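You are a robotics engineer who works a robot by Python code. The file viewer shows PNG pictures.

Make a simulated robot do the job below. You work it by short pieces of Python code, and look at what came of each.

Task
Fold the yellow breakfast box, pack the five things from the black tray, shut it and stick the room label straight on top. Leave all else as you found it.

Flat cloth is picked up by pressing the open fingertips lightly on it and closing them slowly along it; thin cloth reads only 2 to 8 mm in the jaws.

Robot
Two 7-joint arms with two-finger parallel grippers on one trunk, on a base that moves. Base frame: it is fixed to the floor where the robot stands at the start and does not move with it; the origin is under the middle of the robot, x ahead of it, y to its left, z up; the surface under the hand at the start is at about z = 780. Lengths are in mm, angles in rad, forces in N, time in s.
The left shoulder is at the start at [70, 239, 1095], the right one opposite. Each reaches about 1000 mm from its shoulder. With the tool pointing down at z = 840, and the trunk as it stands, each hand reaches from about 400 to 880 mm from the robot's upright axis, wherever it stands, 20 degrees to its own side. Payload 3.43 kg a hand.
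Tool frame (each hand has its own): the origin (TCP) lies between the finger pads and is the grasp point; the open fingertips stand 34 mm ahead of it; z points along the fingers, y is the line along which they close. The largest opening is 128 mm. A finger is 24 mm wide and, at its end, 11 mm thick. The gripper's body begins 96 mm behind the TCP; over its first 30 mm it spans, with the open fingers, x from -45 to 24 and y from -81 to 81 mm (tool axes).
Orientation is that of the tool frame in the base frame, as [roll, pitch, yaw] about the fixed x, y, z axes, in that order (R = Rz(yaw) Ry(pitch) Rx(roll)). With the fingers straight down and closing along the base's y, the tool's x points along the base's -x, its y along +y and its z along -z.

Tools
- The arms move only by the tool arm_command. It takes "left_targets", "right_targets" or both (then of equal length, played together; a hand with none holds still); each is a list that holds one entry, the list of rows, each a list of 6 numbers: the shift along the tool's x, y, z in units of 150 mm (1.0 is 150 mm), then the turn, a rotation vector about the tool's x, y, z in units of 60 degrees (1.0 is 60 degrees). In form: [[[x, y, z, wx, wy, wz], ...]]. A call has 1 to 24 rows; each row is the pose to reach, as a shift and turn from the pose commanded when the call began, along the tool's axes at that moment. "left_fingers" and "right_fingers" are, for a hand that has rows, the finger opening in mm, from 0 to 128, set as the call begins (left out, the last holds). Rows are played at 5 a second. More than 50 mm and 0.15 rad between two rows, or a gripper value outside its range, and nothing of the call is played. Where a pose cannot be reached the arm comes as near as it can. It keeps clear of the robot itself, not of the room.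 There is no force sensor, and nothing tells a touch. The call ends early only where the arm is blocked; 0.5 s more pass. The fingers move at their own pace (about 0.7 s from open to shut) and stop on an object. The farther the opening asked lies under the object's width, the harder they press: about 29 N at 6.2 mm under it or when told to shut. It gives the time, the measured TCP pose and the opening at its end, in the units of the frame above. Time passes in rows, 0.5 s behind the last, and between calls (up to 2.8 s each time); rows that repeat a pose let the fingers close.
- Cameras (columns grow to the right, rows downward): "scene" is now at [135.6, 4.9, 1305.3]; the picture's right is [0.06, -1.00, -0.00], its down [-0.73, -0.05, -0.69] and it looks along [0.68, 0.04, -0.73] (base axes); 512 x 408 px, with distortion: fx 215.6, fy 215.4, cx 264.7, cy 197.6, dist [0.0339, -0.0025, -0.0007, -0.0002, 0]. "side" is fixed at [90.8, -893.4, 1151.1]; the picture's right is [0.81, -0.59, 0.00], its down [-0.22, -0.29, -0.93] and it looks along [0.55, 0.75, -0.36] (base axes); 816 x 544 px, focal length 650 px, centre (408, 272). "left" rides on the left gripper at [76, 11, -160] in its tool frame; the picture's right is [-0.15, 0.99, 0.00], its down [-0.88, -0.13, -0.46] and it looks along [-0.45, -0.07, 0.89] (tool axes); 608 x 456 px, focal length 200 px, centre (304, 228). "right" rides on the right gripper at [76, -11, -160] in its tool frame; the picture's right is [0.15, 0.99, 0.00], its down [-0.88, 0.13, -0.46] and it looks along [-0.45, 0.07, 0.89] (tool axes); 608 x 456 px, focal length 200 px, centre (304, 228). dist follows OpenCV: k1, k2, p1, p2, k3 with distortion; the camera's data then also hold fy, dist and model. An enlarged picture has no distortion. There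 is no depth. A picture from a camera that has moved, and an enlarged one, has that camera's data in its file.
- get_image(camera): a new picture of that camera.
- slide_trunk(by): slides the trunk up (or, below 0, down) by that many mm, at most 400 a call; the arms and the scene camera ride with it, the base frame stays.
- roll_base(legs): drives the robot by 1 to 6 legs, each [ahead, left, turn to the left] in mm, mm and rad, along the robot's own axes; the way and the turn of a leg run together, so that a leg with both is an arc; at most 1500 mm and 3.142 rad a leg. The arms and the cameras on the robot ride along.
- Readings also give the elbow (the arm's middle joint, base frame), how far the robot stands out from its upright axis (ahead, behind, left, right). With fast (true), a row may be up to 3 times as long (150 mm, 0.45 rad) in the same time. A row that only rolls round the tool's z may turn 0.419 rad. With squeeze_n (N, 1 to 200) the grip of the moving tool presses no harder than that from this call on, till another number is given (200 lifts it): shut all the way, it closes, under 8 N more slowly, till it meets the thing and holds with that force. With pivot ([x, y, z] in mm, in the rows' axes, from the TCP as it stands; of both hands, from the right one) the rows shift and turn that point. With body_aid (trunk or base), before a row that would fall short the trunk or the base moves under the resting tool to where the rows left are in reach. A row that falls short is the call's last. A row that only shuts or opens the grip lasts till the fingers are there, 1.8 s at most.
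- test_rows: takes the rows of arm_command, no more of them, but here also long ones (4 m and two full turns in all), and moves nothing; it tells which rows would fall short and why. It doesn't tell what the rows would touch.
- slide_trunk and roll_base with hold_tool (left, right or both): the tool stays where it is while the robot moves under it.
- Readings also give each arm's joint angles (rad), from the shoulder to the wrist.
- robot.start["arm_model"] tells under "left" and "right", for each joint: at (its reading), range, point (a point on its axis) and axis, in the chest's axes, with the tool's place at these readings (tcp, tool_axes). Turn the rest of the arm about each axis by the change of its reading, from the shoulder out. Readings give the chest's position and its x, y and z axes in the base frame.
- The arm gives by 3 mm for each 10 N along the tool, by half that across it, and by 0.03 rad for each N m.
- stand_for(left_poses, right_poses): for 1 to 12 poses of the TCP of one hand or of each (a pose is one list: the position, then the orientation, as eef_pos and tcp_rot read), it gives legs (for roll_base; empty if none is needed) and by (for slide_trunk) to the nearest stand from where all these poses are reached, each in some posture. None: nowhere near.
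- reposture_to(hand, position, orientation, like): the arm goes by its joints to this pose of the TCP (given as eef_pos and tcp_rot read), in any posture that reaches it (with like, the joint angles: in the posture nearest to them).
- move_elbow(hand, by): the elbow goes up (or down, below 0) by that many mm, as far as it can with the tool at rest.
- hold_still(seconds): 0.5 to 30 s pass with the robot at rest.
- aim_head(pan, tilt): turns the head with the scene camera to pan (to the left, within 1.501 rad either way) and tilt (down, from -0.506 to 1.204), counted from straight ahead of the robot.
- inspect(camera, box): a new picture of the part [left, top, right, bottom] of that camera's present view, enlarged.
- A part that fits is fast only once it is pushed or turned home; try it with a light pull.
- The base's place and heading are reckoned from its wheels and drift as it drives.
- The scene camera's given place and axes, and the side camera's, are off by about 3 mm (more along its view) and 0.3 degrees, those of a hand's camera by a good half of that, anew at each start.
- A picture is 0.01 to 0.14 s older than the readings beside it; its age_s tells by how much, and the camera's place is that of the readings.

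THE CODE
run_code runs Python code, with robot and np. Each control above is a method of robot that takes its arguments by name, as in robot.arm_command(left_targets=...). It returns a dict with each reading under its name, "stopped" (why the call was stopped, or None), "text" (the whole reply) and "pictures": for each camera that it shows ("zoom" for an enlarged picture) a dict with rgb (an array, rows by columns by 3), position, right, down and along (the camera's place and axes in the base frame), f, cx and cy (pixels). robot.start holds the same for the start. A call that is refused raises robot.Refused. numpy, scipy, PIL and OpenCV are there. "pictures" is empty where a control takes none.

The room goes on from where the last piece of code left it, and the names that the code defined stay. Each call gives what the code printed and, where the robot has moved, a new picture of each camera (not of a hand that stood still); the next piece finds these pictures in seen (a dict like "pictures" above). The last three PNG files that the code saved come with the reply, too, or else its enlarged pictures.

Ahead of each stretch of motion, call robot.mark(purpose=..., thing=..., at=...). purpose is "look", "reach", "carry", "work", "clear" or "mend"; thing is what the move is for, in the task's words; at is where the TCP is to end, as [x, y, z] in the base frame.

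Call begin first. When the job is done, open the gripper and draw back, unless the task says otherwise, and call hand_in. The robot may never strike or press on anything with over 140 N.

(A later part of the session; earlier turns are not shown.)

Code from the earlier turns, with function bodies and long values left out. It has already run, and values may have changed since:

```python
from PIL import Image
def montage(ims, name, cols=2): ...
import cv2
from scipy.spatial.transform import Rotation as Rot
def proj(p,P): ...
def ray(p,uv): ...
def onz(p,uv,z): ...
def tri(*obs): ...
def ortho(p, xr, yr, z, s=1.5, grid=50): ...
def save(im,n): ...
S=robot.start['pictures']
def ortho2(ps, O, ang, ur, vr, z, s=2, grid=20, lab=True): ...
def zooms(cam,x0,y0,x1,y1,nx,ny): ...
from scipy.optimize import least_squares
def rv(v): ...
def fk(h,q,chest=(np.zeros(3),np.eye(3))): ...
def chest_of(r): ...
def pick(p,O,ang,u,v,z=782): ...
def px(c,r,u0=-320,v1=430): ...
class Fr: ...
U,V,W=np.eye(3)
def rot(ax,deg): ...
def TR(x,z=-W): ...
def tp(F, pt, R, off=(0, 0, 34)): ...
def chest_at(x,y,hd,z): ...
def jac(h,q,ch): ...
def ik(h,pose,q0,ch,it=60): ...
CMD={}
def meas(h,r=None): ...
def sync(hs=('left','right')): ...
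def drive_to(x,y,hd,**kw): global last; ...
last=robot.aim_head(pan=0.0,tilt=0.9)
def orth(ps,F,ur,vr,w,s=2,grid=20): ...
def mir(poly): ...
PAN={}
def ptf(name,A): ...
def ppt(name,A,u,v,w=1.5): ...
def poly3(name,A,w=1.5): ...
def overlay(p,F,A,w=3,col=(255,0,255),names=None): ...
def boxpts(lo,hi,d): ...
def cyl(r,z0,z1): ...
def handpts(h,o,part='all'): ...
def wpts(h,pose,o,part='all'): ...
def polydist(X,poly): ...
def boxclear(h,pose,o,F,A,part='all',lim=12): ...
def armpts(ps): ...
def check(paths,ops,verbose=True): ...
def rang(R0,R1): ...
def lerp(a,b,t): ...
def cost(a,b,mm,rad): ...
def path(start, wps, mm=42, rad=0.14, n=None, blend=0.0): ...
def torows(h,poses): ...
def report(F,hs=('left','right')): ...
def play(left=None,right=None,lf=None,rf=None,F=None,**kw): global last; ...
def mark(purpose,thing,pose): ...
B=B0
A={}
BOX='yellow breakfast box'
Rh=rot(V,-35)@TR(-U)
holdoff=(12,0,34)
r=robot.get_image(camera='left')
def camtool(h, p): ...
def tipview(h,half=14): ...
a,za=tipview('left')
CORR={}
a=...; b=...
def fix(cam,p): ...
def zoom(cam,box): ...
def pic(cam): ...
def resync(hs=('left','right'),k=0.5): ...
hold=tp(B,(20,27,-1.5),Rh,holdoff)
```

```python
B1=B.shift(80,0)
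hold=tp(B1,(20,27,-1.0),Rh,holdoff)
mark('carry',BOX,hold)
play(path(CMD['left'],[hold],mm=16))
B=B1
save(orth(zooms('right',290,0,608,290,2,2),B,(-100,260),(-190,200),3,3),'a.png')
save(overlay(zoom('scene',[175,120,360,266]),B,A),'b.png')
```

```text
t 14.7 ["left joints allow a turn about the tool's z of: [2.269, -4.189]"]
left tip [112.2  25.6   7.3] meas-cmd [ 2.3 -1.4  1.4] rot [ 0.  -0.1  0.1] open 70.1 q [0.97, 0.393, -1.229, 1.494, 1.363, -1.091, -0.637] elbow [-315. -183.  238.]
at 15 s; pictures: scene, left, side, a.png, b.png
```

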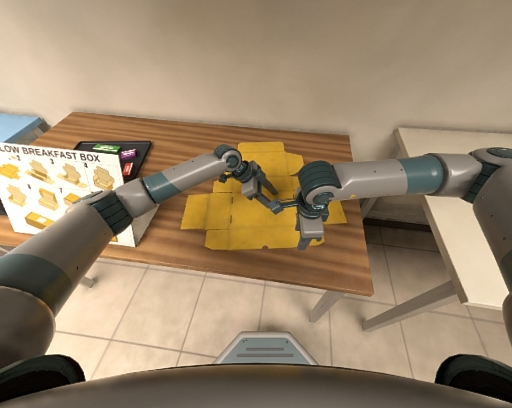

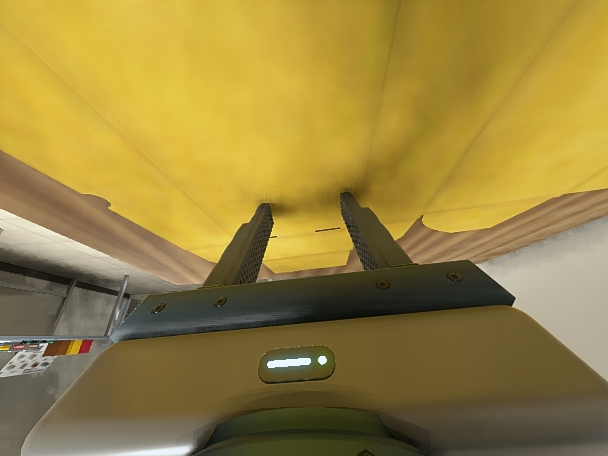

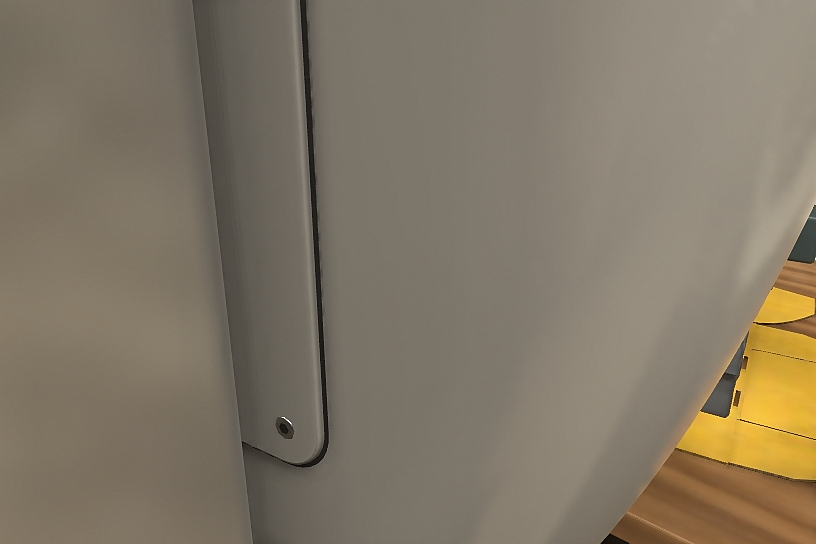

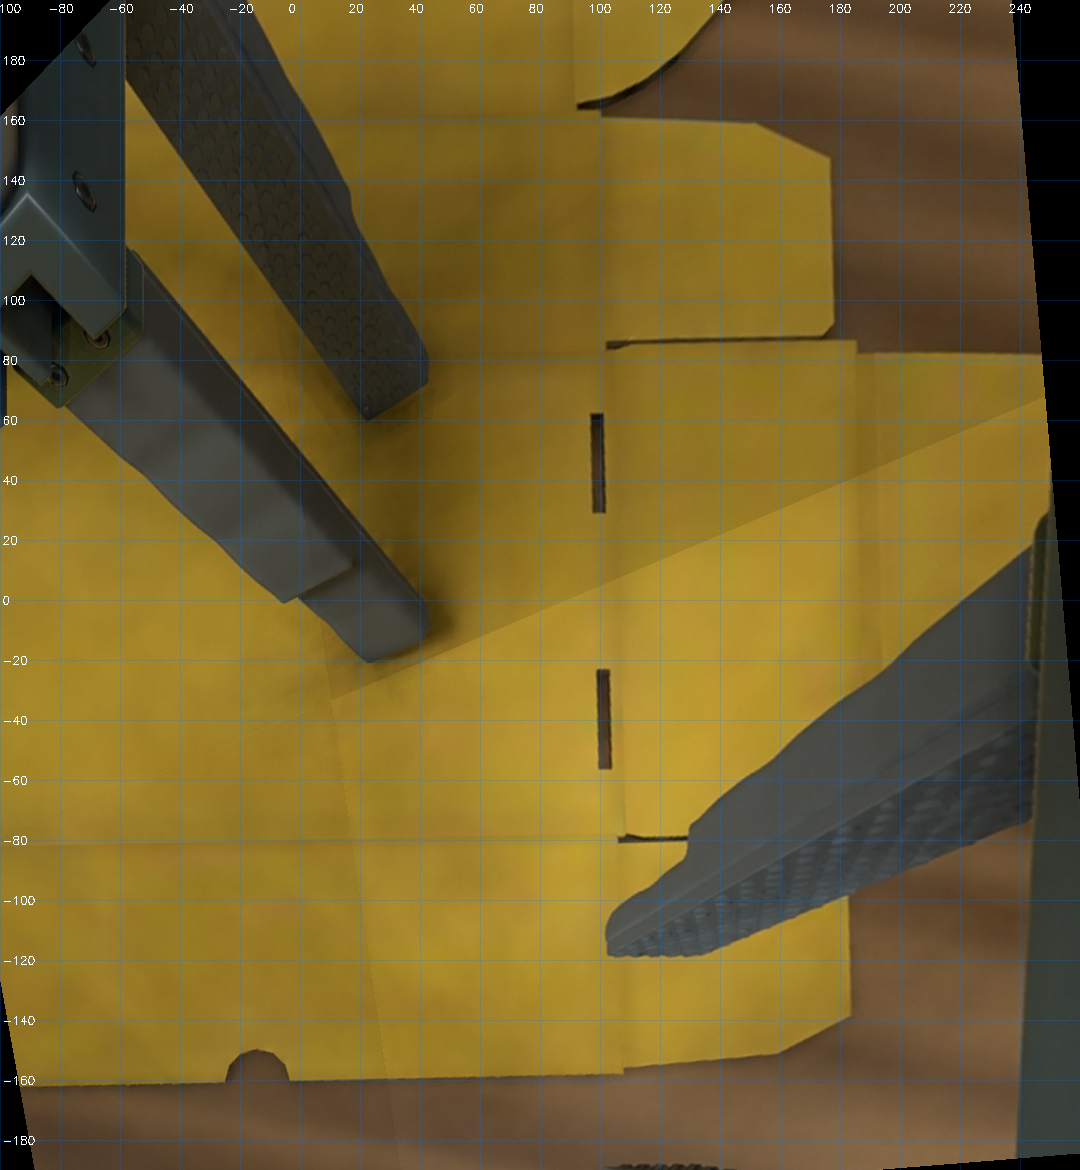

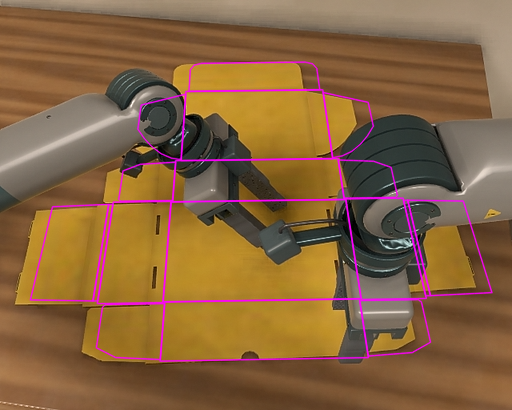

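```python
import os
print(sorted(os.listdir('.'))[-14:])
from scipy.ndimage import map_coordinates, gaussian_filter
def yel(p):
    im=p['rgb'].astype(float)+4
    return gaussian_filter((im[...,1]-im[...,2])/(im.sum(2)),0.8)
def edges_of(n):
    poly=np.array(PAN[n][3],float); out=[]
    hinges=[(PAN[m][1],PAN[m][2],m) for m in PAN if PAN[m][0]==n]+([(PAN[n][1],PAN[n][2],n)] if PAN[n][0] else [])
    c=poly.mean(0)
    for i in range(len(poly)):
        a,b=poly[i],poly[(i+1)%len(poly)]; hing=False
        for hp,ax,m in hinges:
            nn=np.array([-ax[1],ax[0]])
            if abs((a-hp)@nn)<1 and abs((b-hp)@nn)<1: hing=True
        e=(b-a)/np.linalg.norm(b-a); o=np.array([e[1],-e[0]]); o*=np.sign((a-c)@o)
        out.append((a,b,o,hing))
    return out
def occluded(X,o,A,skip):
    occ=np.zeros(len(X),bool)
    for n in PAN:
        if n==skip: continue
        poly=poly3(n,A); nn=np.cross(poly[1]-poly[0],poly[2]-poly[1]); nn/=np.linalg.norm(nn)
        d=X-o; den=d@nn; t=((poly[0]-o)@nn)/np.where(np.abs(den)<1e-9,1e-9,den); Y=o+t[:,None]*d
        ins=t>0
        for i in range(len(poly)):
            a,b=poly[i],poly[(i+1)%len(poly)]; ins&=(Y-a)@np.cross(nn,b-a)/np.linalg.norm(b-a)>=-3
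        occ|=ins
    return occ
def fit(ps,F,A,free=('u','v','a'),rng=(8,4,2.5),show=None,names=None):
    # silhouette fit (yellow against table); free: u,v,a,z or panel names
    ps=[ps] if isinstance(ps,dict) else ps; Ys=[yel(p) for p in ps]
    def make(x):
        d=dict(zip(free,x)); F2=F.shift(d.get('u',0),d.get('v',0),d.get('a',0)); F2.O[2]+=d.get('z',0)
        A2=dict(A)
        for k in d:
            if k in PAN: A2[k]=A.get(k,0)+d[k]
        return F2,A2
    x=np.zeros(len(free))
    for R_ in rng:
        F2,A2=make(x); obs=[]
        for p,Y in zip(ps,Ys):
            o=F2.inv(p['position']); H_,W_=Y.shape
            for n in names or PAN:
                Rn,tn=ptf(n,A2); ol=Rn.T@(o-tn)
                for a,b,on,hing in edges_of(n):
                    L=np.linalg.norm(b-a)
                    if hing or L<12: continue
                    q=np.array([a+(b-a)*t for t in np.linspace(0.12,0.88,max(2,int(L/9)))])
                    if n=='F': q=q[(np.abs(q[:,0])>15)]
                    if n[0]=='i': q=q[(np.abs(q[:,0])<290)|(np.abs(q[:,1])<22)|(np.abs(q[:,1])>64)]
                    if not len(q): continue
                    facing=(ol[:2]-q.mean(0))@on>0; wv=3.0 if (ol[2]>1.5) else 0.0
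                    loc=np.c_[q,np.full(len(q),wv)]; X=loc@Rn.T+tn; Xo=np.c_[q+on*5,loc[:,2]]@Rn.T+tn
                    ok=~occluded(Xo,o,A2,n)&((F2.p(X)-p['position'])@p['along']>30)
                    uv=proj(p,F2.p(X)); uo=proj(p,F2.p(Xo)); ut=proj(p,F2.p(np.c_[q+(b-a)/L,loc[:,2]]@Rn.T+tn))-uv
                    for k in np.where(ok)[0]:
                        nr=np.array([-ut[k][1],ut[k][0]]); nr/=np.linalg.norm(nr); nr*=np.sign(nr@(uo[k]-uv[k]))
                        sc_=p['f']/np.linalg.norm(F2.p(X[k])-p['position']); r=max(2.5,R_*sc_)
                        s=np.arange(-r-3,r+3,0.5); Q=uv[k]+s[:,None]*nr
                        if Q.min()<1 or Q[:,0].max()>W_-2 or Q[:,1].max()>H_-2: continue
                        y=map_coordinates(Y,[Q[:,1]-.5,Q[:,0]-.5],order=1); g=y[:-4]-y[4:]; j=np.argmax(g[4:-4])+4
                        if g[j]<0.025 or y[j+4:j+9].min()<0.045 or y[max(0,j-4):j+1].max()<0.2: continue
                        obs.append((p,n,loc[k],Q[j+2],nr,sc_))
        def res(x):
            F3,A3=make(x); T={n:ptf(n,A3) for n in PAN}
            return np.array([(proj(p,F3.p(T[n][0]@l+T[n][1]))-q)@nr/s for p,n,l,q,nr,s in obs]+list(np.array(x)*0.01))
        sol=least_squares(res,x,loss='soft_l1',f_scale=0.5,diff_step=None); x=sol.x
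    F2,A2=make(x); r=res(x)[:len(obs)]
    print('fit',dict(zip(free,x.round(2))),'n',len(obs),'med',np.median(np.abs(r)).round(2),{k:round(A2[k],1) for k in free if k in PAN})
    if show:
        ims=[]
        for p in ps:
            im=overlay(p,F2,A2)
            for o in obs:
                if o[0] is p: cv2.circle(im,tuple(o[3].astype(int)),1,(0,255,0),-1)
            ims.append(im)
        montage(ims,show)
    return F2,A2
Bg=B.shift(-18,0,1.2)
Zc=zooms('scene',175,135,350,256,2,2); Zl=zooms('left',0,120,608,290,3,1); Zr=zooms('right',290,0,608,290,2,2)
for Z,n in ((Zc,'a.png'),(Zl,'b.png'),(Zr,'c.png')):
    F2,_=fit(Z,Bg,A,('u','v','a','z'),show=n); print(F2.O,np.degrees(F2.ang))
```

```text
['.link', '.mark', '.new', '.shown', 'a.png', 'b.png', 'c.png', 'now.json', 'pics', 'printed.txt']
fit {'u': np.float64(-1.92), 'v': np.float64(-1.87), 'a': np.float64(0.15), 'z': np.float64(3.02)} n 166 med 0.52 {}
[ 694.52 -495.76  784.02] 22.860017438869075
fit {'u': np.float64(-0.57), 'v': np.float64(2.93), 'a': np.float64(-0.29), 'z': np.float64(0.42)} n 90 med 0.25 {}
[ 699.47 -495.15  781.42] 22.419474856546817
fit {'u': np.float64(0.39), 'v': np.float64(1.43), 'a': np.float64(0.14), 'z': np.float64(-2.41)} n 87 med 0.36 {}
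[ 698.46 -496.61  778.59] 22.849810635626486
at 15 s; pictures: a.png, b.png, c.png
```

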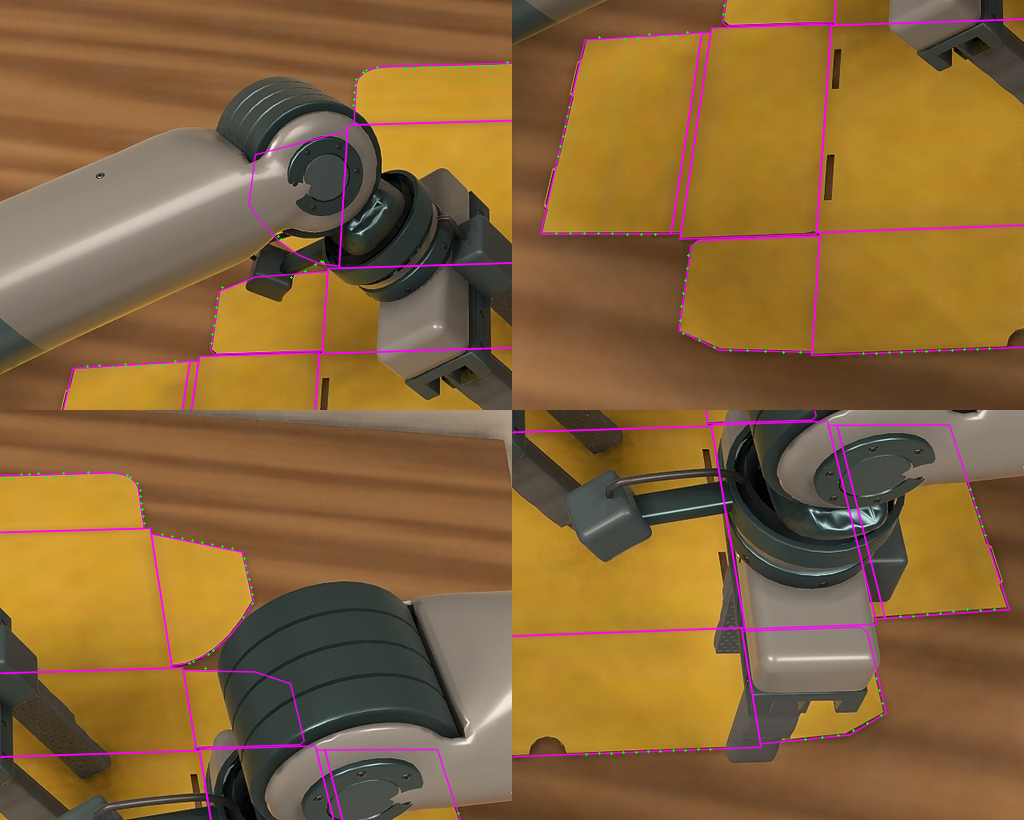

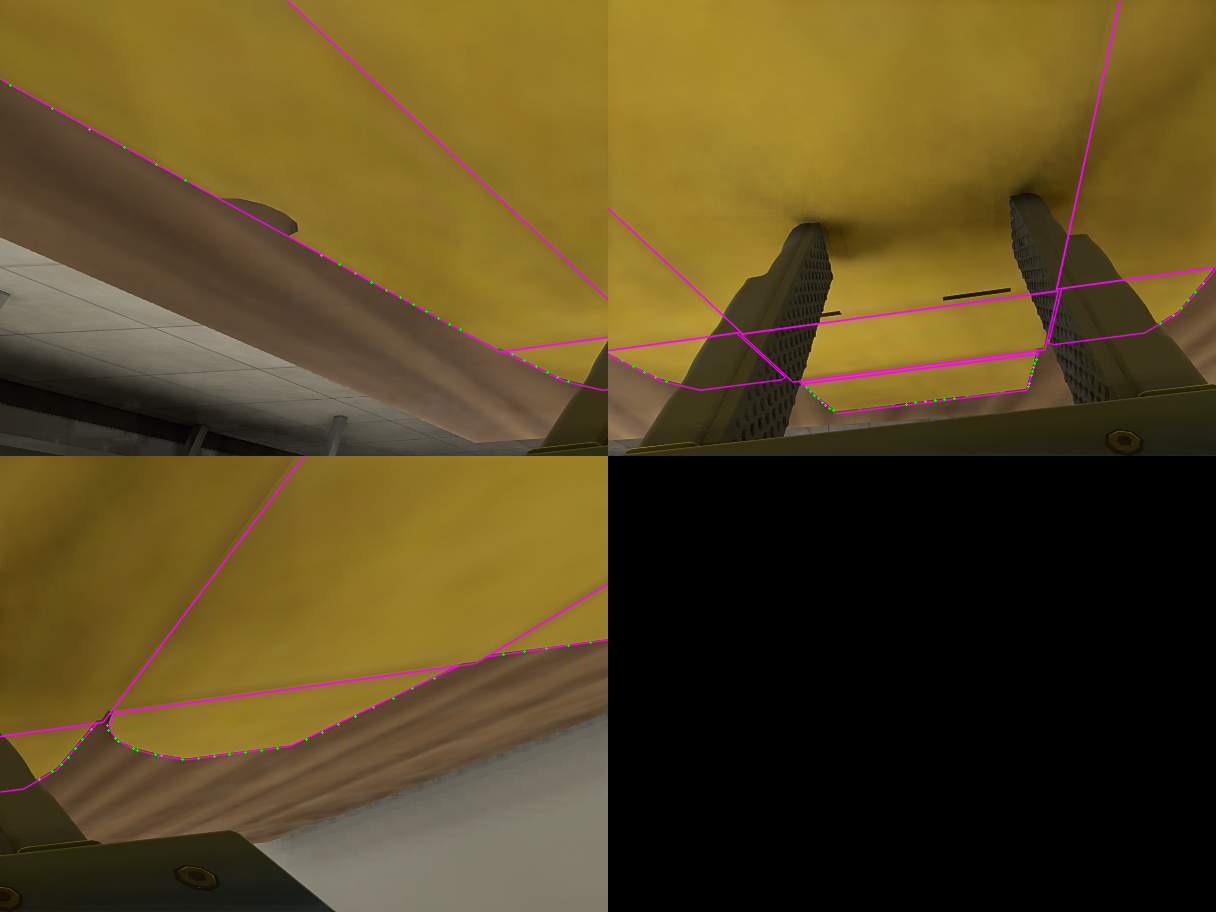

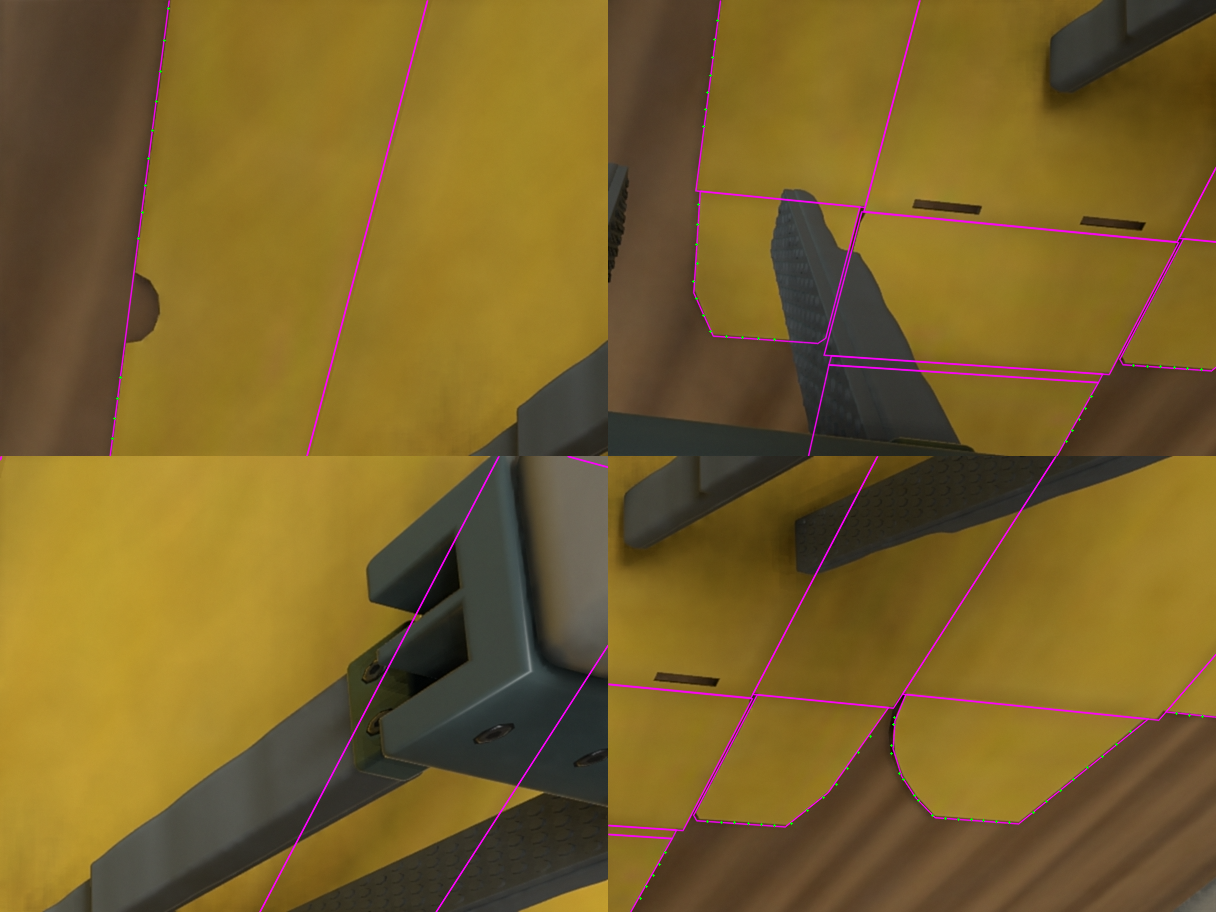

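```python
a,za=tipview('left')
P,R=meas('left'); o=70
ims=a
for sg in (-1,1):
    c=proj(pic('right'),P+R@np.array([0,sg*40,34])); z=zoom('right',[c[0]-32,c[1]-24,c[0]+32,c[1]+24]); im=z['rgb'].copy()
    for t in [(12,sg*36,34),(-12,sg*36,34),(12,sg*46,34),(-12,sg*46,34)]:
        uv=proj(z,P+R@np.array(t)); cv2.circle(im,tuple((uv*16).astype(int)),48,(255,0,0),1,cv2.LINE_AA,4)
    ims.append(im)
montage(ims,'a.png')
print(last['text'])
```

```text
left (12, -35.05, 34) [365.  144.9]
left (-12, -35.05, 34) [411.4 343.8]
left (12, -46.05, 34) [265.7 159.1]
left (12, -35.05, -6) [300.1 295. ]
left (-12, -35.05, -6) [359.6 524.3]
left (12, 35.05, 34) [312.1 156.7]
left (-12, 35.05, 34) [326.4 364.6]
left (12, 46.05, 34) [416.9 141.7]
left (12, 35.05, -6) [385.9 290.9]
left (-12, 35.05, -6) [398.6 532.9]
time_s: 14.7
left_eef_pos: [732.0, -515.9, 816.1]
left_tcp_rot: [3.141, 0.613, 1.947]
left_opening: 70.1
left_joint angles: [0.97, 0.393, -1.229, 1.494, 1.363, -1.091, -0.637]
left_elbow: [389.0, -213.5, 1018.9]
right_eef_pos: [583.5, -658.0, 886.9]
right_tcp_rot: [3.072, -0.003, 1.95]
right_opening: 49.9
right_joint angles: [1.26, 0.583, -1.587, 2.278, -1.962, 1.602, 0.098]
right_elbow: [692.0, -979.1, 1123.0]
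left joints allow a turn about the tool's z of: [2.269, -4.189]
trunk travel left (down, up): [-722.0, 218.0]
robot x, y, heading: [138.4, -702.6, 0.353]
stands out: [691.0, 299.0, 458.0, 514.0]
chest position: [139.7, -707.2, 1239.7]
chest axes: [[0.9372, 0.3487, -0.0037], [-0.3487, 0.9372, 0.0], [0.0035, 0.0013, 1.0]]
head pan, tilt: [0.002, 0.899]
at 15 s; pictures: a.png
```

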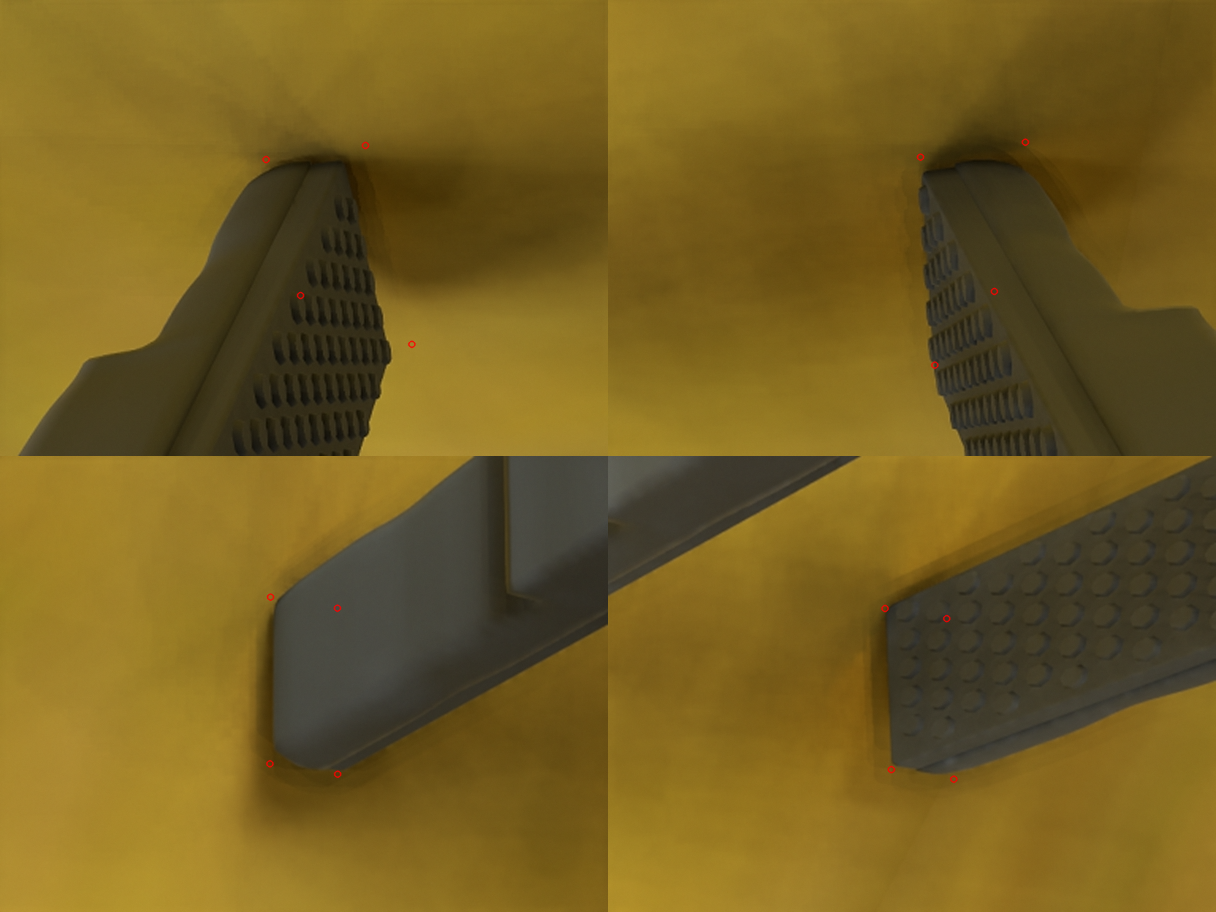

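```python
def axes(p): return np.stack([p['right'],p['down'],p['along']],1)
def ortn(M): return Rot.from_matrix(M).as_matrix()
HE={}
for h in ('left','right'):
    p=robot.get_image(camera=h)['pictures'][h]
    for pp,(P,R) in ((S[h],meas(h,robot.start)),(p,meas(h))):
        print(h,R.T@(pp['position']-P),np.round(R.T@axes(pp),4).T.ravel().tolist())
    R0=meas(h,robot.start)[1]; R1=meas(h)[1]
    HE[h]=[np.array([76.,11. if h=='left' else -11.,-160.]),ortn((R0.T@axes(S[h])+R1.T@axes(p))/2)]
USE={'left':None,'right':None}
def fix(cam,p):
    p=dict(p)
    if cam in HE:
        m=robot.get_image(camera=cam)['pictures'][cam]; P,R=USE[cam] or meas(cam)
        C=R@HE[cam][1]@ortn(axes(m)).T@ortn(axes(p))
        p['position']=P+R@HE[cam][0]; p['right'],p['down'],p['along']=C.T
    return p
def tipview(h):
    o=last[h+'_opening']; P,R=meas(h); p=pic(h); ims=[];zs=[]
    for sg in (-1,1):
        c=proj(p,P+R@np.array([6,sg*(o/2+3),30])); z=zoom(h,[c[0]-32,c[1]-24,c[0]+32,c[1]+24]); im=z['rgb'].copy()
        for t in [(12,sg*(o/2+1),34),(-12,sg*(o/2+1),34)]:
            uv=proj(z,P+R@np.array(t)); cv2.circle(im,tuple((uv*16).astype(int)),48,(255,0,0),1,cv2.LINE_AA,4); print(h,t,uv.round(1))
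        ims.append(im); zs.append(z)
    return ims,zs
a,za=tipview('left'); b,zb=tipview('right'); montage(a+b,'a.png')
```

```text
left [  76.26   13.57 -158.95] [-0.1476, 0.9891, 0.0012, -0.8798, -0.1307, -0.4571, -0.4518, -0.0684, 0.8894]
left [  75.97   12.09 -160.53] [-0.1467, 0.9892, -0.0003, -0.8814, -0.1308, -0.4538, -0.4489, -0.0663, 0.8911]
right [  77.01  -12.2  -160.43] [0.1467, 0.9891, -0.0026, -0.88, 0.1293, -0.4569, -0.4517, 0.0694, 0.8895]
right [  75.24  -12.32 -159.52] [0.1482, 0.989, 0.0002, -0.8809, 0.1321, -0.4545, -0.4494, 0.0672, 0.8908]
left (12, -36.05, 34) [321.1 168.6]
left (-12, -36.05, 34) [369.5 367.1]
left (12, 36.05, 34) [278.6 168.1]
left (-12, 36.05, 34) [293.7 376. ]
right (12, -25.95, 34) [338.1 171.5]
right (-12, -25.95, 34) [318.1 378.1]
right (12, 25.95, 34) [297.9 164.4]
right (-12, 25.95, 34) [254.  364.1]
at 15 s; pictures: a.png
```

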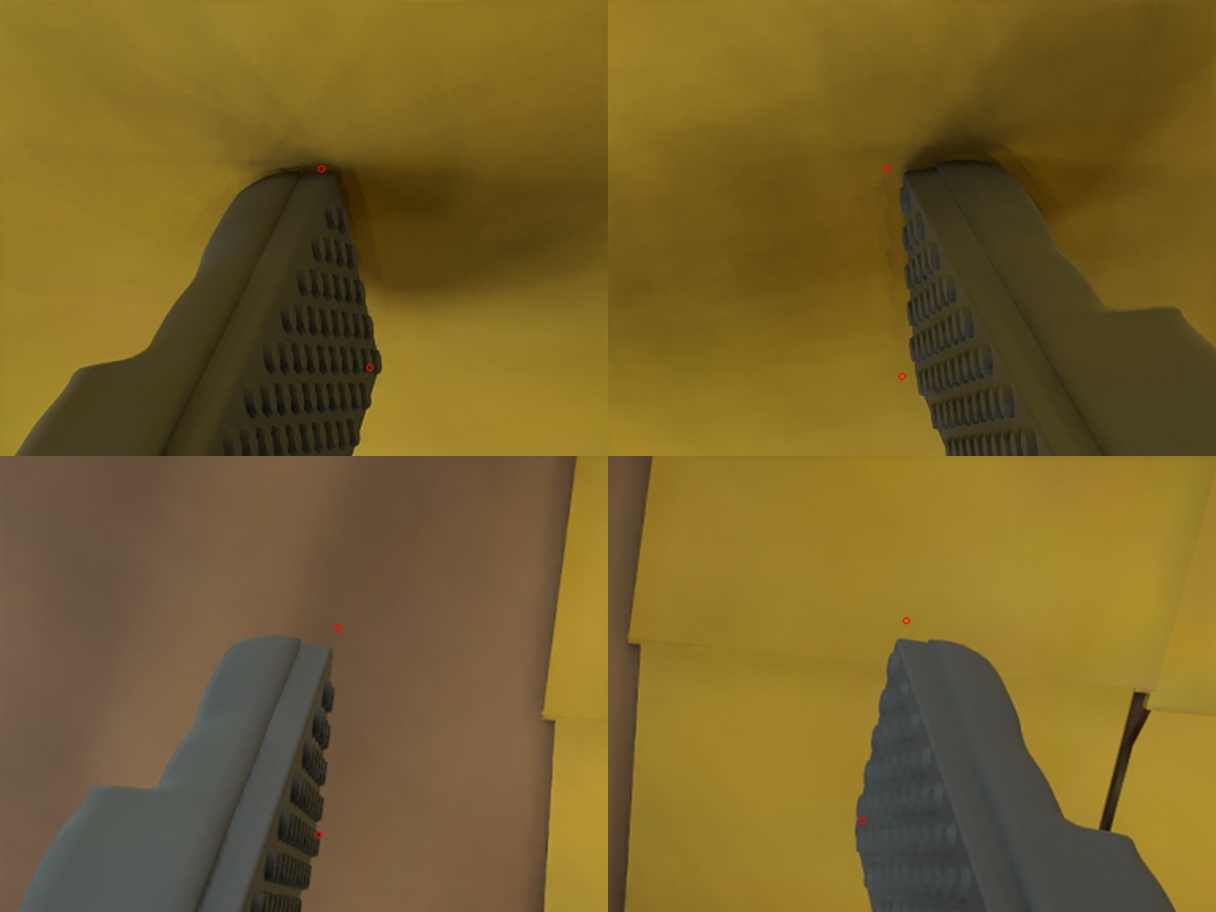

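```python
HE['left'][0]+=HE['left'][1]@np.array([-1.8,0.1,0]); HE['right'][0]+=HE['right'][1]@np.array([0.7,-2.05,0])
Zl=zooms('left',0,120,608,290,3,1); Zr=zooms('right',290,0,608,290,2,2)
Fl,_=fit(Zl,Bg,A,('u','v','a','z')); Fr_,_=fit(Zr,Bg,A,('u','v','a','z'))
print(Fl.O,Fr_.O)
B=Fr(Fr_.O,Fr_.ang,780.5)
Rl=rot(U,4)@TR(-U); oo=60; padoff=(0,-oo/2,34)
p1=tp(B,(85,-170,25),Rl,padoff); p2=tp(B,(85,-169,-2.0),Rl,padoff)
pr=path(CMD['right'],[p1,(p2,12)],mm=25,blend=1)
pl=path(CMD['left'],[(CMD['left'][0]-[0,0,2.5],CMD['left'][1])],n=len(pr))
check({'left':pl,'right':pr},{'right':oo})
mark('reach',BOX,p2)
play(pl,pr,None,oo)
Zr=zooms('right',200,0,608,290,3,2); Fr_,_=fit(Zr,B,A,('u','v','a','z'),show='a.png')
save(zoom('right',[230,160,330,250])['rgb'],'b.png')
```

```text
fit {'u': np.float64(-0.8), 'v': np.float64(4.02), 'a': np.float64(-0.37), 'z': np.float64(-0.85)} n 89 med 0.21 {}
fit {'u': np.float64(0.18), 'v': np.float64(1.47), 'a': np.float64(0.05), 'z': np.float64(-0.89)} n 87 med 0.37 {}
[ 700.39 -494.52  780.15] [ 698.41 -496.41  780.11]
check 5 rows {'hh': 53.5, 'arm': 126.3, 'sign': 72.6, 'ik': 0.0} {'left': array([ 0.97,  0.39, -1.23,  1.46,  1.37, -1.09, -0.67]), 'right': array([ 1.17,  0.52, -1.65,  2.09, -2.08,  1.5 , -0.01])}
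t 16.1 ["left joints allow a turn about the tool's z of: [2.269, -4.189]", "right joints allow a turn about the tool's z of: [3.316, -3.316]"]
left tip [51.8 23.6  9.2] meas-cmd [ 3.5 -0.9  5.3] rot [ 0.  -0.2  0.2] open 70.3 q [0.972, 0.389, -1.227, 1.484, 1.368, -1.089, -0.646] elbow [-378. -174.  239.]
right tip [  82.2 -139.9    1.8] meas-cmd [-2.9 -0.8  1.7] rot [-0.1 -0.1 -0.1] open 59.9 q [1.18, 0.517, -1.658, 2.098, -2.077, 1.506, 0.003] elbow [ 421. -192.  307.]
fit {'u': np.float64(0.3), 'v': np.float64(0.55), 'a': np.float64(0.02), 'z': np.float64(-1.84)} n 35 med 0.14 {}
at 16 s; pictures: scene, right, side, a.png, b.png
```

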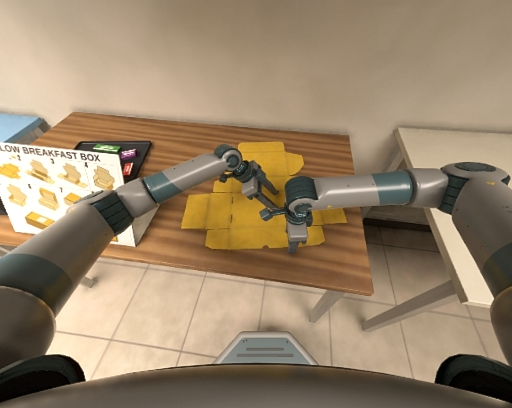

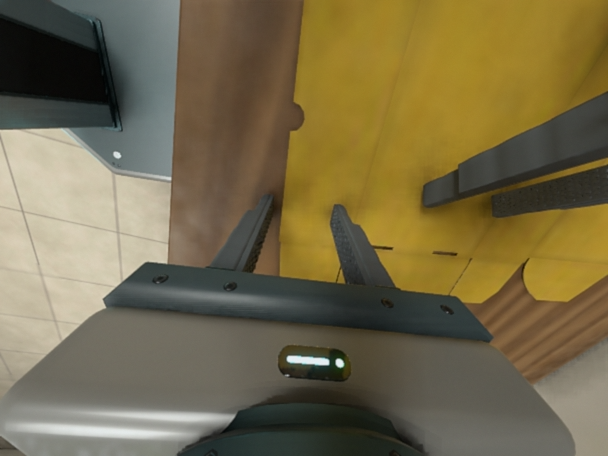

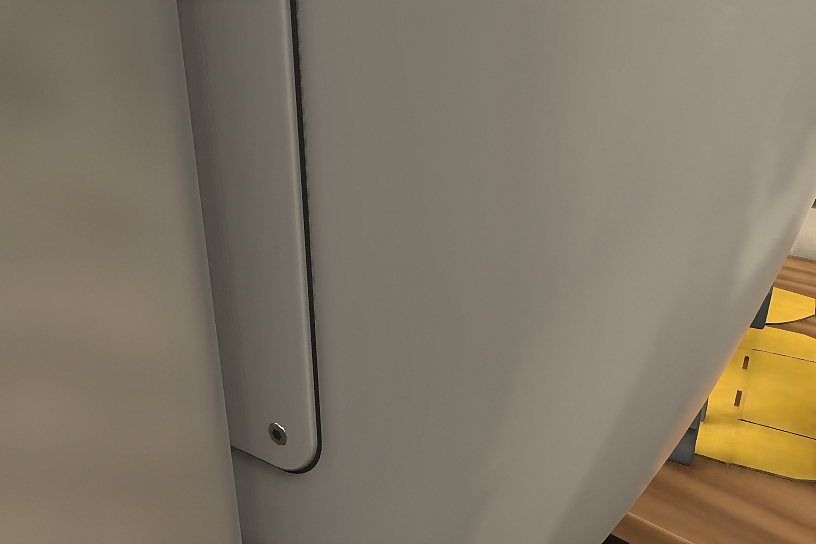

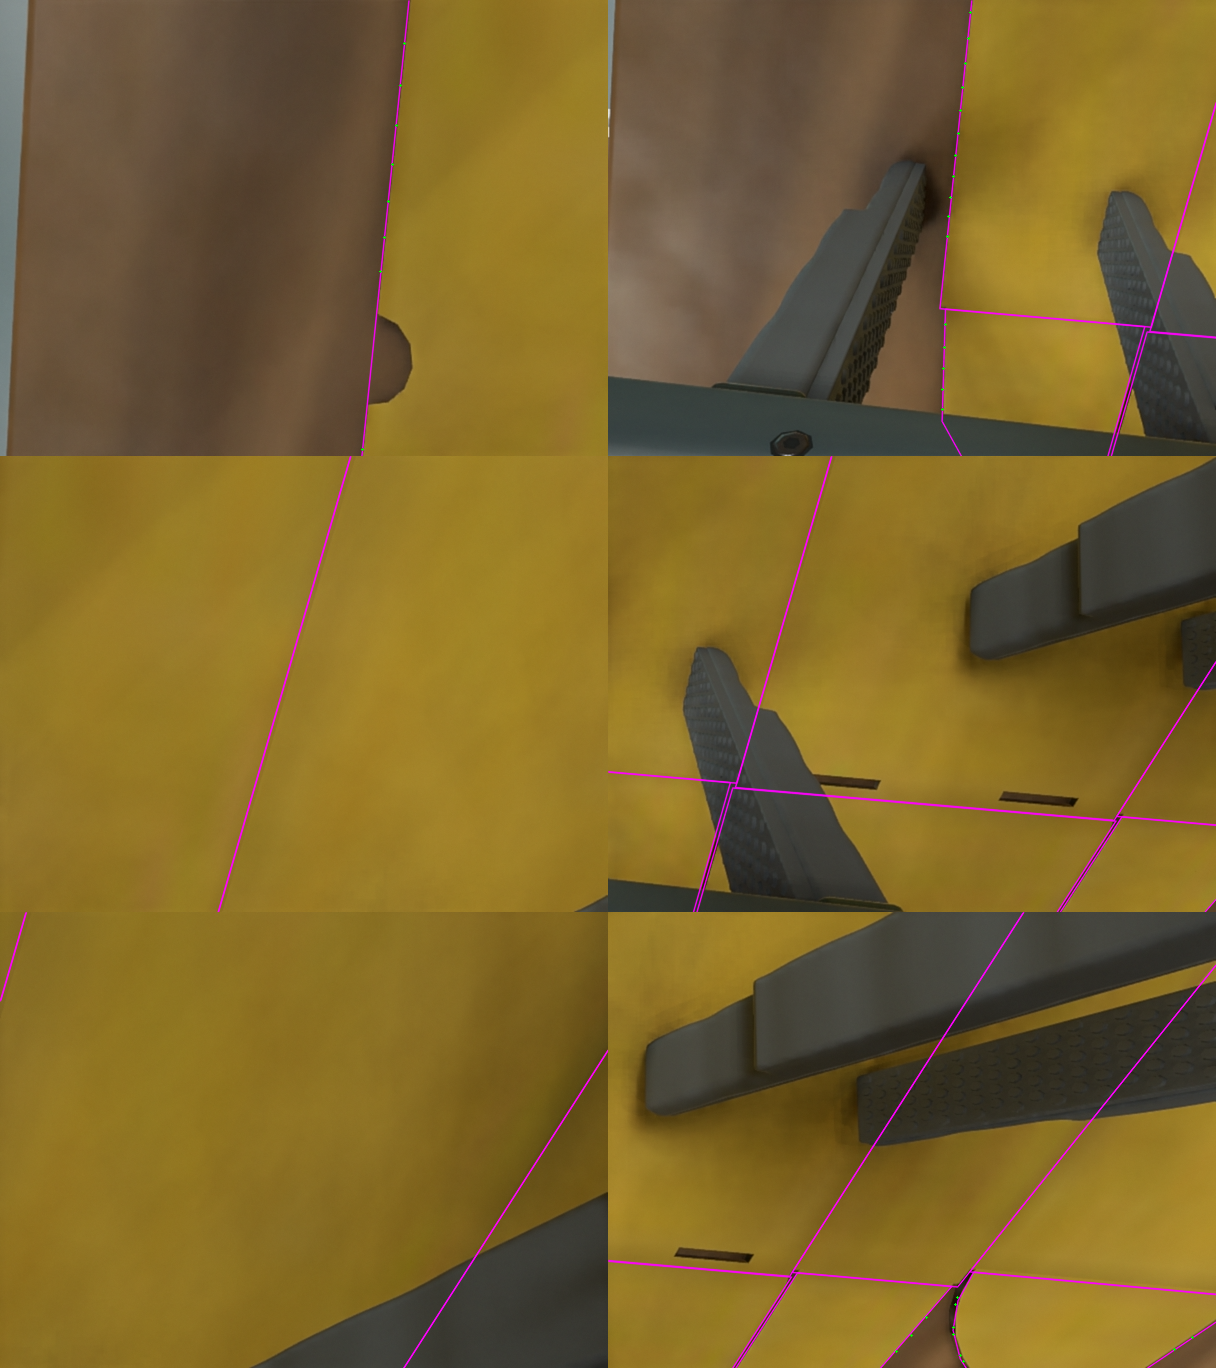

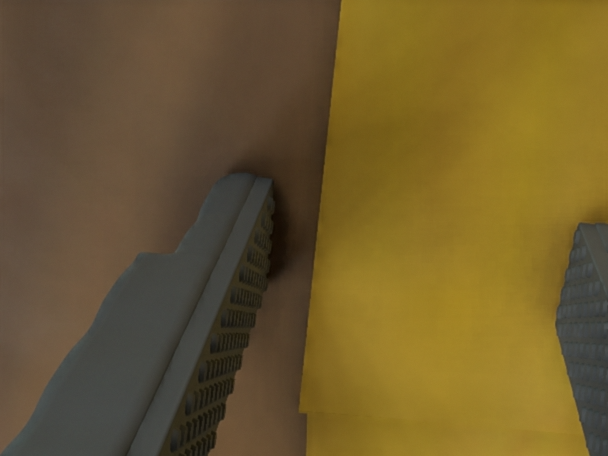

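```python
B=Fr(Fr_.O,Fr_.ang,780.0)
print(B.inv(meas('right')[0]+meas('right')[1]@padoff),B.inv(CMD['right'][0]+CMD['right'][1]@padoff))
pr=[tp(B,(85,-162,-1.2),Rl,padoff),tp(B,(85,-158,-1.2),Rl,padoff),tp(B,(85,-158,-1.0),Rl,padoff)]
for th,R_ in ((5,77),(12,76.7),(20,76.3),(29,76),(38,75.5),(47,75),(56,74),(66,71)):
    t=np.radians(th); pr.append(tp(B,(85,-81.3-R_*np.cos(t),R_*np.sin(t)-0.5),Rl,padoff))
pr+=[tp(B,(85,v,w),Rl,padoff) for v,w in ((-96,65),(-84,63),(-72,61),(-62,60))]
check({'right':pr},{})
mark('work',BOX,pr[-1])
play(None,pr)
```

```text
[  81.74 -170.46    0.22] [  84.63 -169.59   -1.5 ]
check 15 rows {'hh': 44.1, 'arm': 55.1, 'sign': 73.6, 'ik': 0.0} {'left': array([ 0.97,  0.39, -1.23,  1.46,  1.38, -1.08, -0.67]), 'right': array([ 1.31,  0.47, -1.57,  1.82, -1.89,  1.5 , -0.25])}
t 19.6 ["right joints allow a turn about the tool's z of: [3.491, -2.793]"]
right tip [ 84.5 -32.5  60.6] meas-cmd [-0.5 -0.5 -1.5] rot [ 0.2 -0.  -0.1] open 59.9 q [1.311, 0.476, -1.574, 1.841, -1.901, 1.497, -0.234] elbow [ 404. -165.  360.]
at 20 s; pictures: scene, right, side
```

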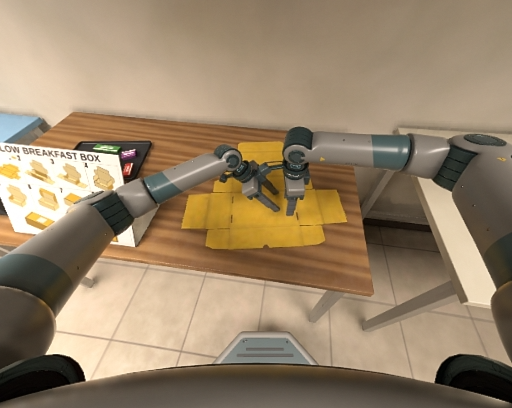

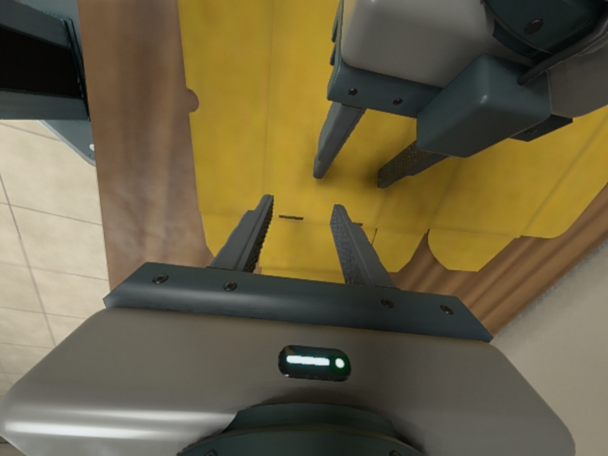

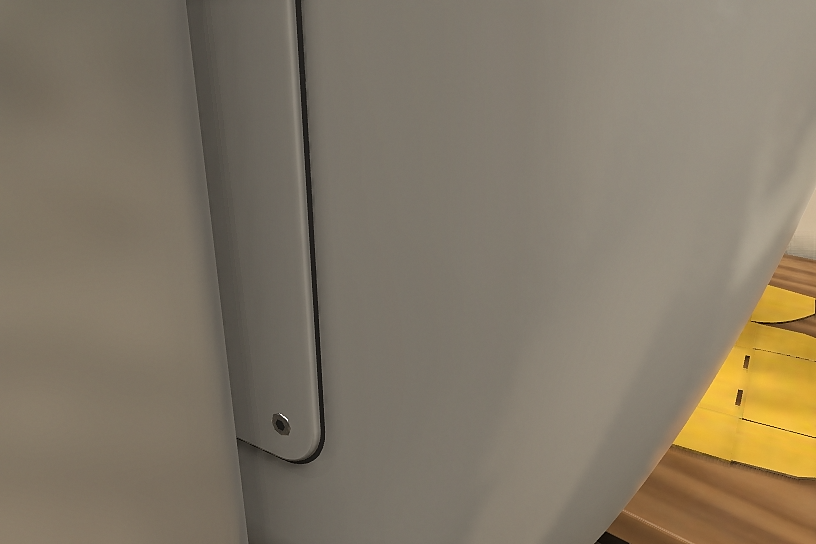

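```python
Zr=zooms('right',150,0,608,290,3,2); Zl=zooms('left',0,120,608,290,3,1)
Fr_,_=fit(Zr,B,A,('u','v','a','z'),show='a.png')
fit(Zl,B,A,('u','v','a','z'));
Zs=[zoom('side',[660,380,816,490]),zoom('side',[700,280,816,390])]
save(Zs[0]['rgb'],'b.png')
fit(Zl+Zr,B,A,('u','v','a','z','F'));
report(B)
```

```text
fit {'u': np.float64(2.53), 'v': np.float64(2.28), 'a': np.float64(0.4), 'z': np.float64(-0.69)} n 93 med 0.5 {}
fit {'u': np.float64(0.11), 'v': np.float64(2.43), 'a': np.float64(-0.1), 'z': np.float64(2.15)} n 89 med 0.21 {}
fit {'u': np.float64(-1.19), 'v': np.float64(3.03), 'a': np.float64(-0.22), 'z': np.float64(1.94), 'F': np.float64(0.27)} n 170 med 0.45 {'F': np.float64(0.3)}
left tip [51.7 24.2  9.7] meas-cmd [3.5 0.3 5.2] rot [-0.  -0.5  0. ] open 70.2 q [0.97, 0.389, -1.225, 1.482, 1.368, -1.086, -0.648] elbow [-379. -174.  240.]
right tip [ 84.5 -32.5  60.6] meas-cmd [-0.5 -0.5 -1.5] rot [ 0.2 -0.  -0.1] open 59.9 q [1.311, 0.476, -1.574, 1.841, -1.901, 1.497, -0.234] elbow [ 404. -165.  360.]
at 20 s; pictures: a.png, b.png
```

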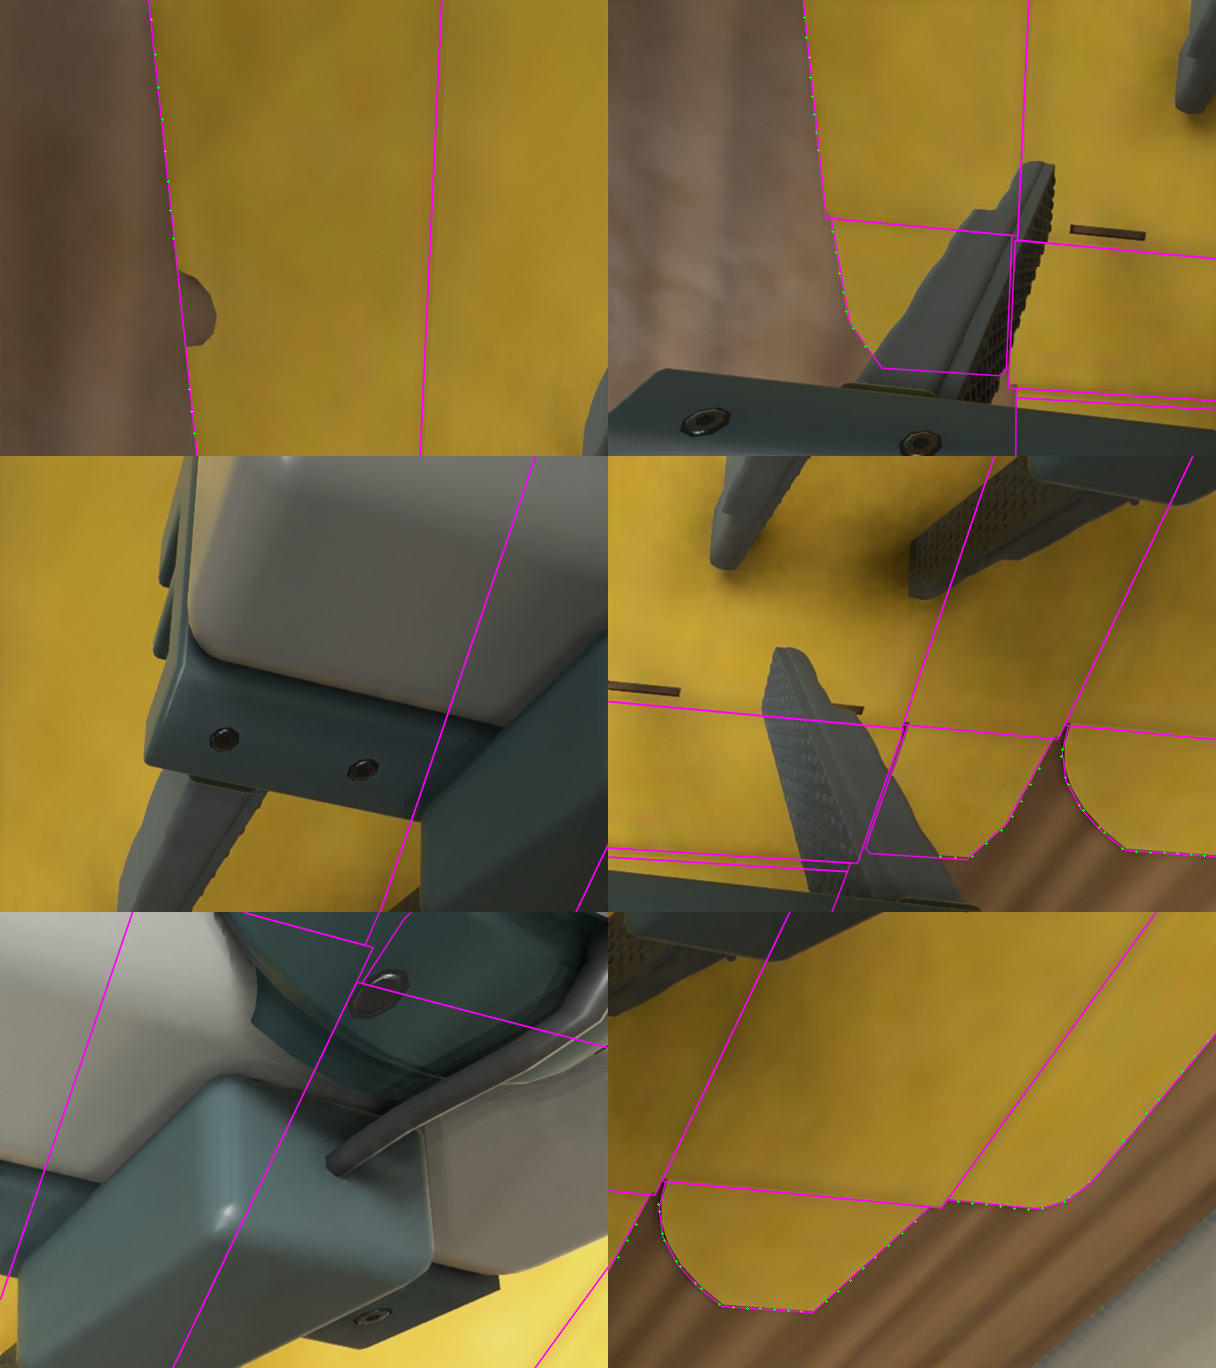

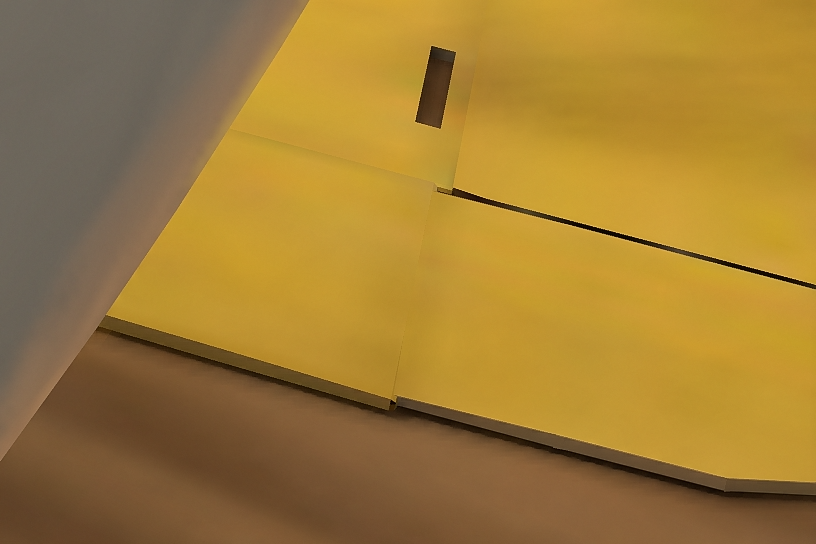

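```python
fs=sorted(f for f in os.listdir('pics') if 'side' in f); print(fs)
ims=[np.array(Image.open('pics/'+f).convert('RGB')) for f in fs if f.endswith('png')][-2:]
montage([cv2.resize(i[370:490,660:816],None,fx=5,fy=5,interpolation=cv2.INTER_CUBIC) for i in ims],'a.png')
for col in (700,735,770,800):
    for i in ims:
        y=yel({'rgb':i})[430:500,col]; g=y[:-2]-y[2:]; j=np.argmax(g); print(col,430+j+1+0.5*(g[j-1]-g[j+1])/(g[j-1]-2*g[j]+g[j+1]),end='  ')
    print()
```

```text
['000_side.json', '000_side.png', '001_side.json', '001_side.png', '065_side.json', '065_side.png', '080_side.json', '080_side.png', '082_side.json', '082_side.png', '095_side.json', '095_side.png', '102_side.json', '102_side.png', '164_side.json', '164_side.png', '166_side.json', '166_side.png']
700 456.3920217136734  700 453.3980605945282  
735 465.2453198280712  735 462.2954165142316  
770 473.83443586309517  770 470.85211449463196  
800 477.1661691140366  800 478.07073725559826
at 20 s; pictures: a.png
```

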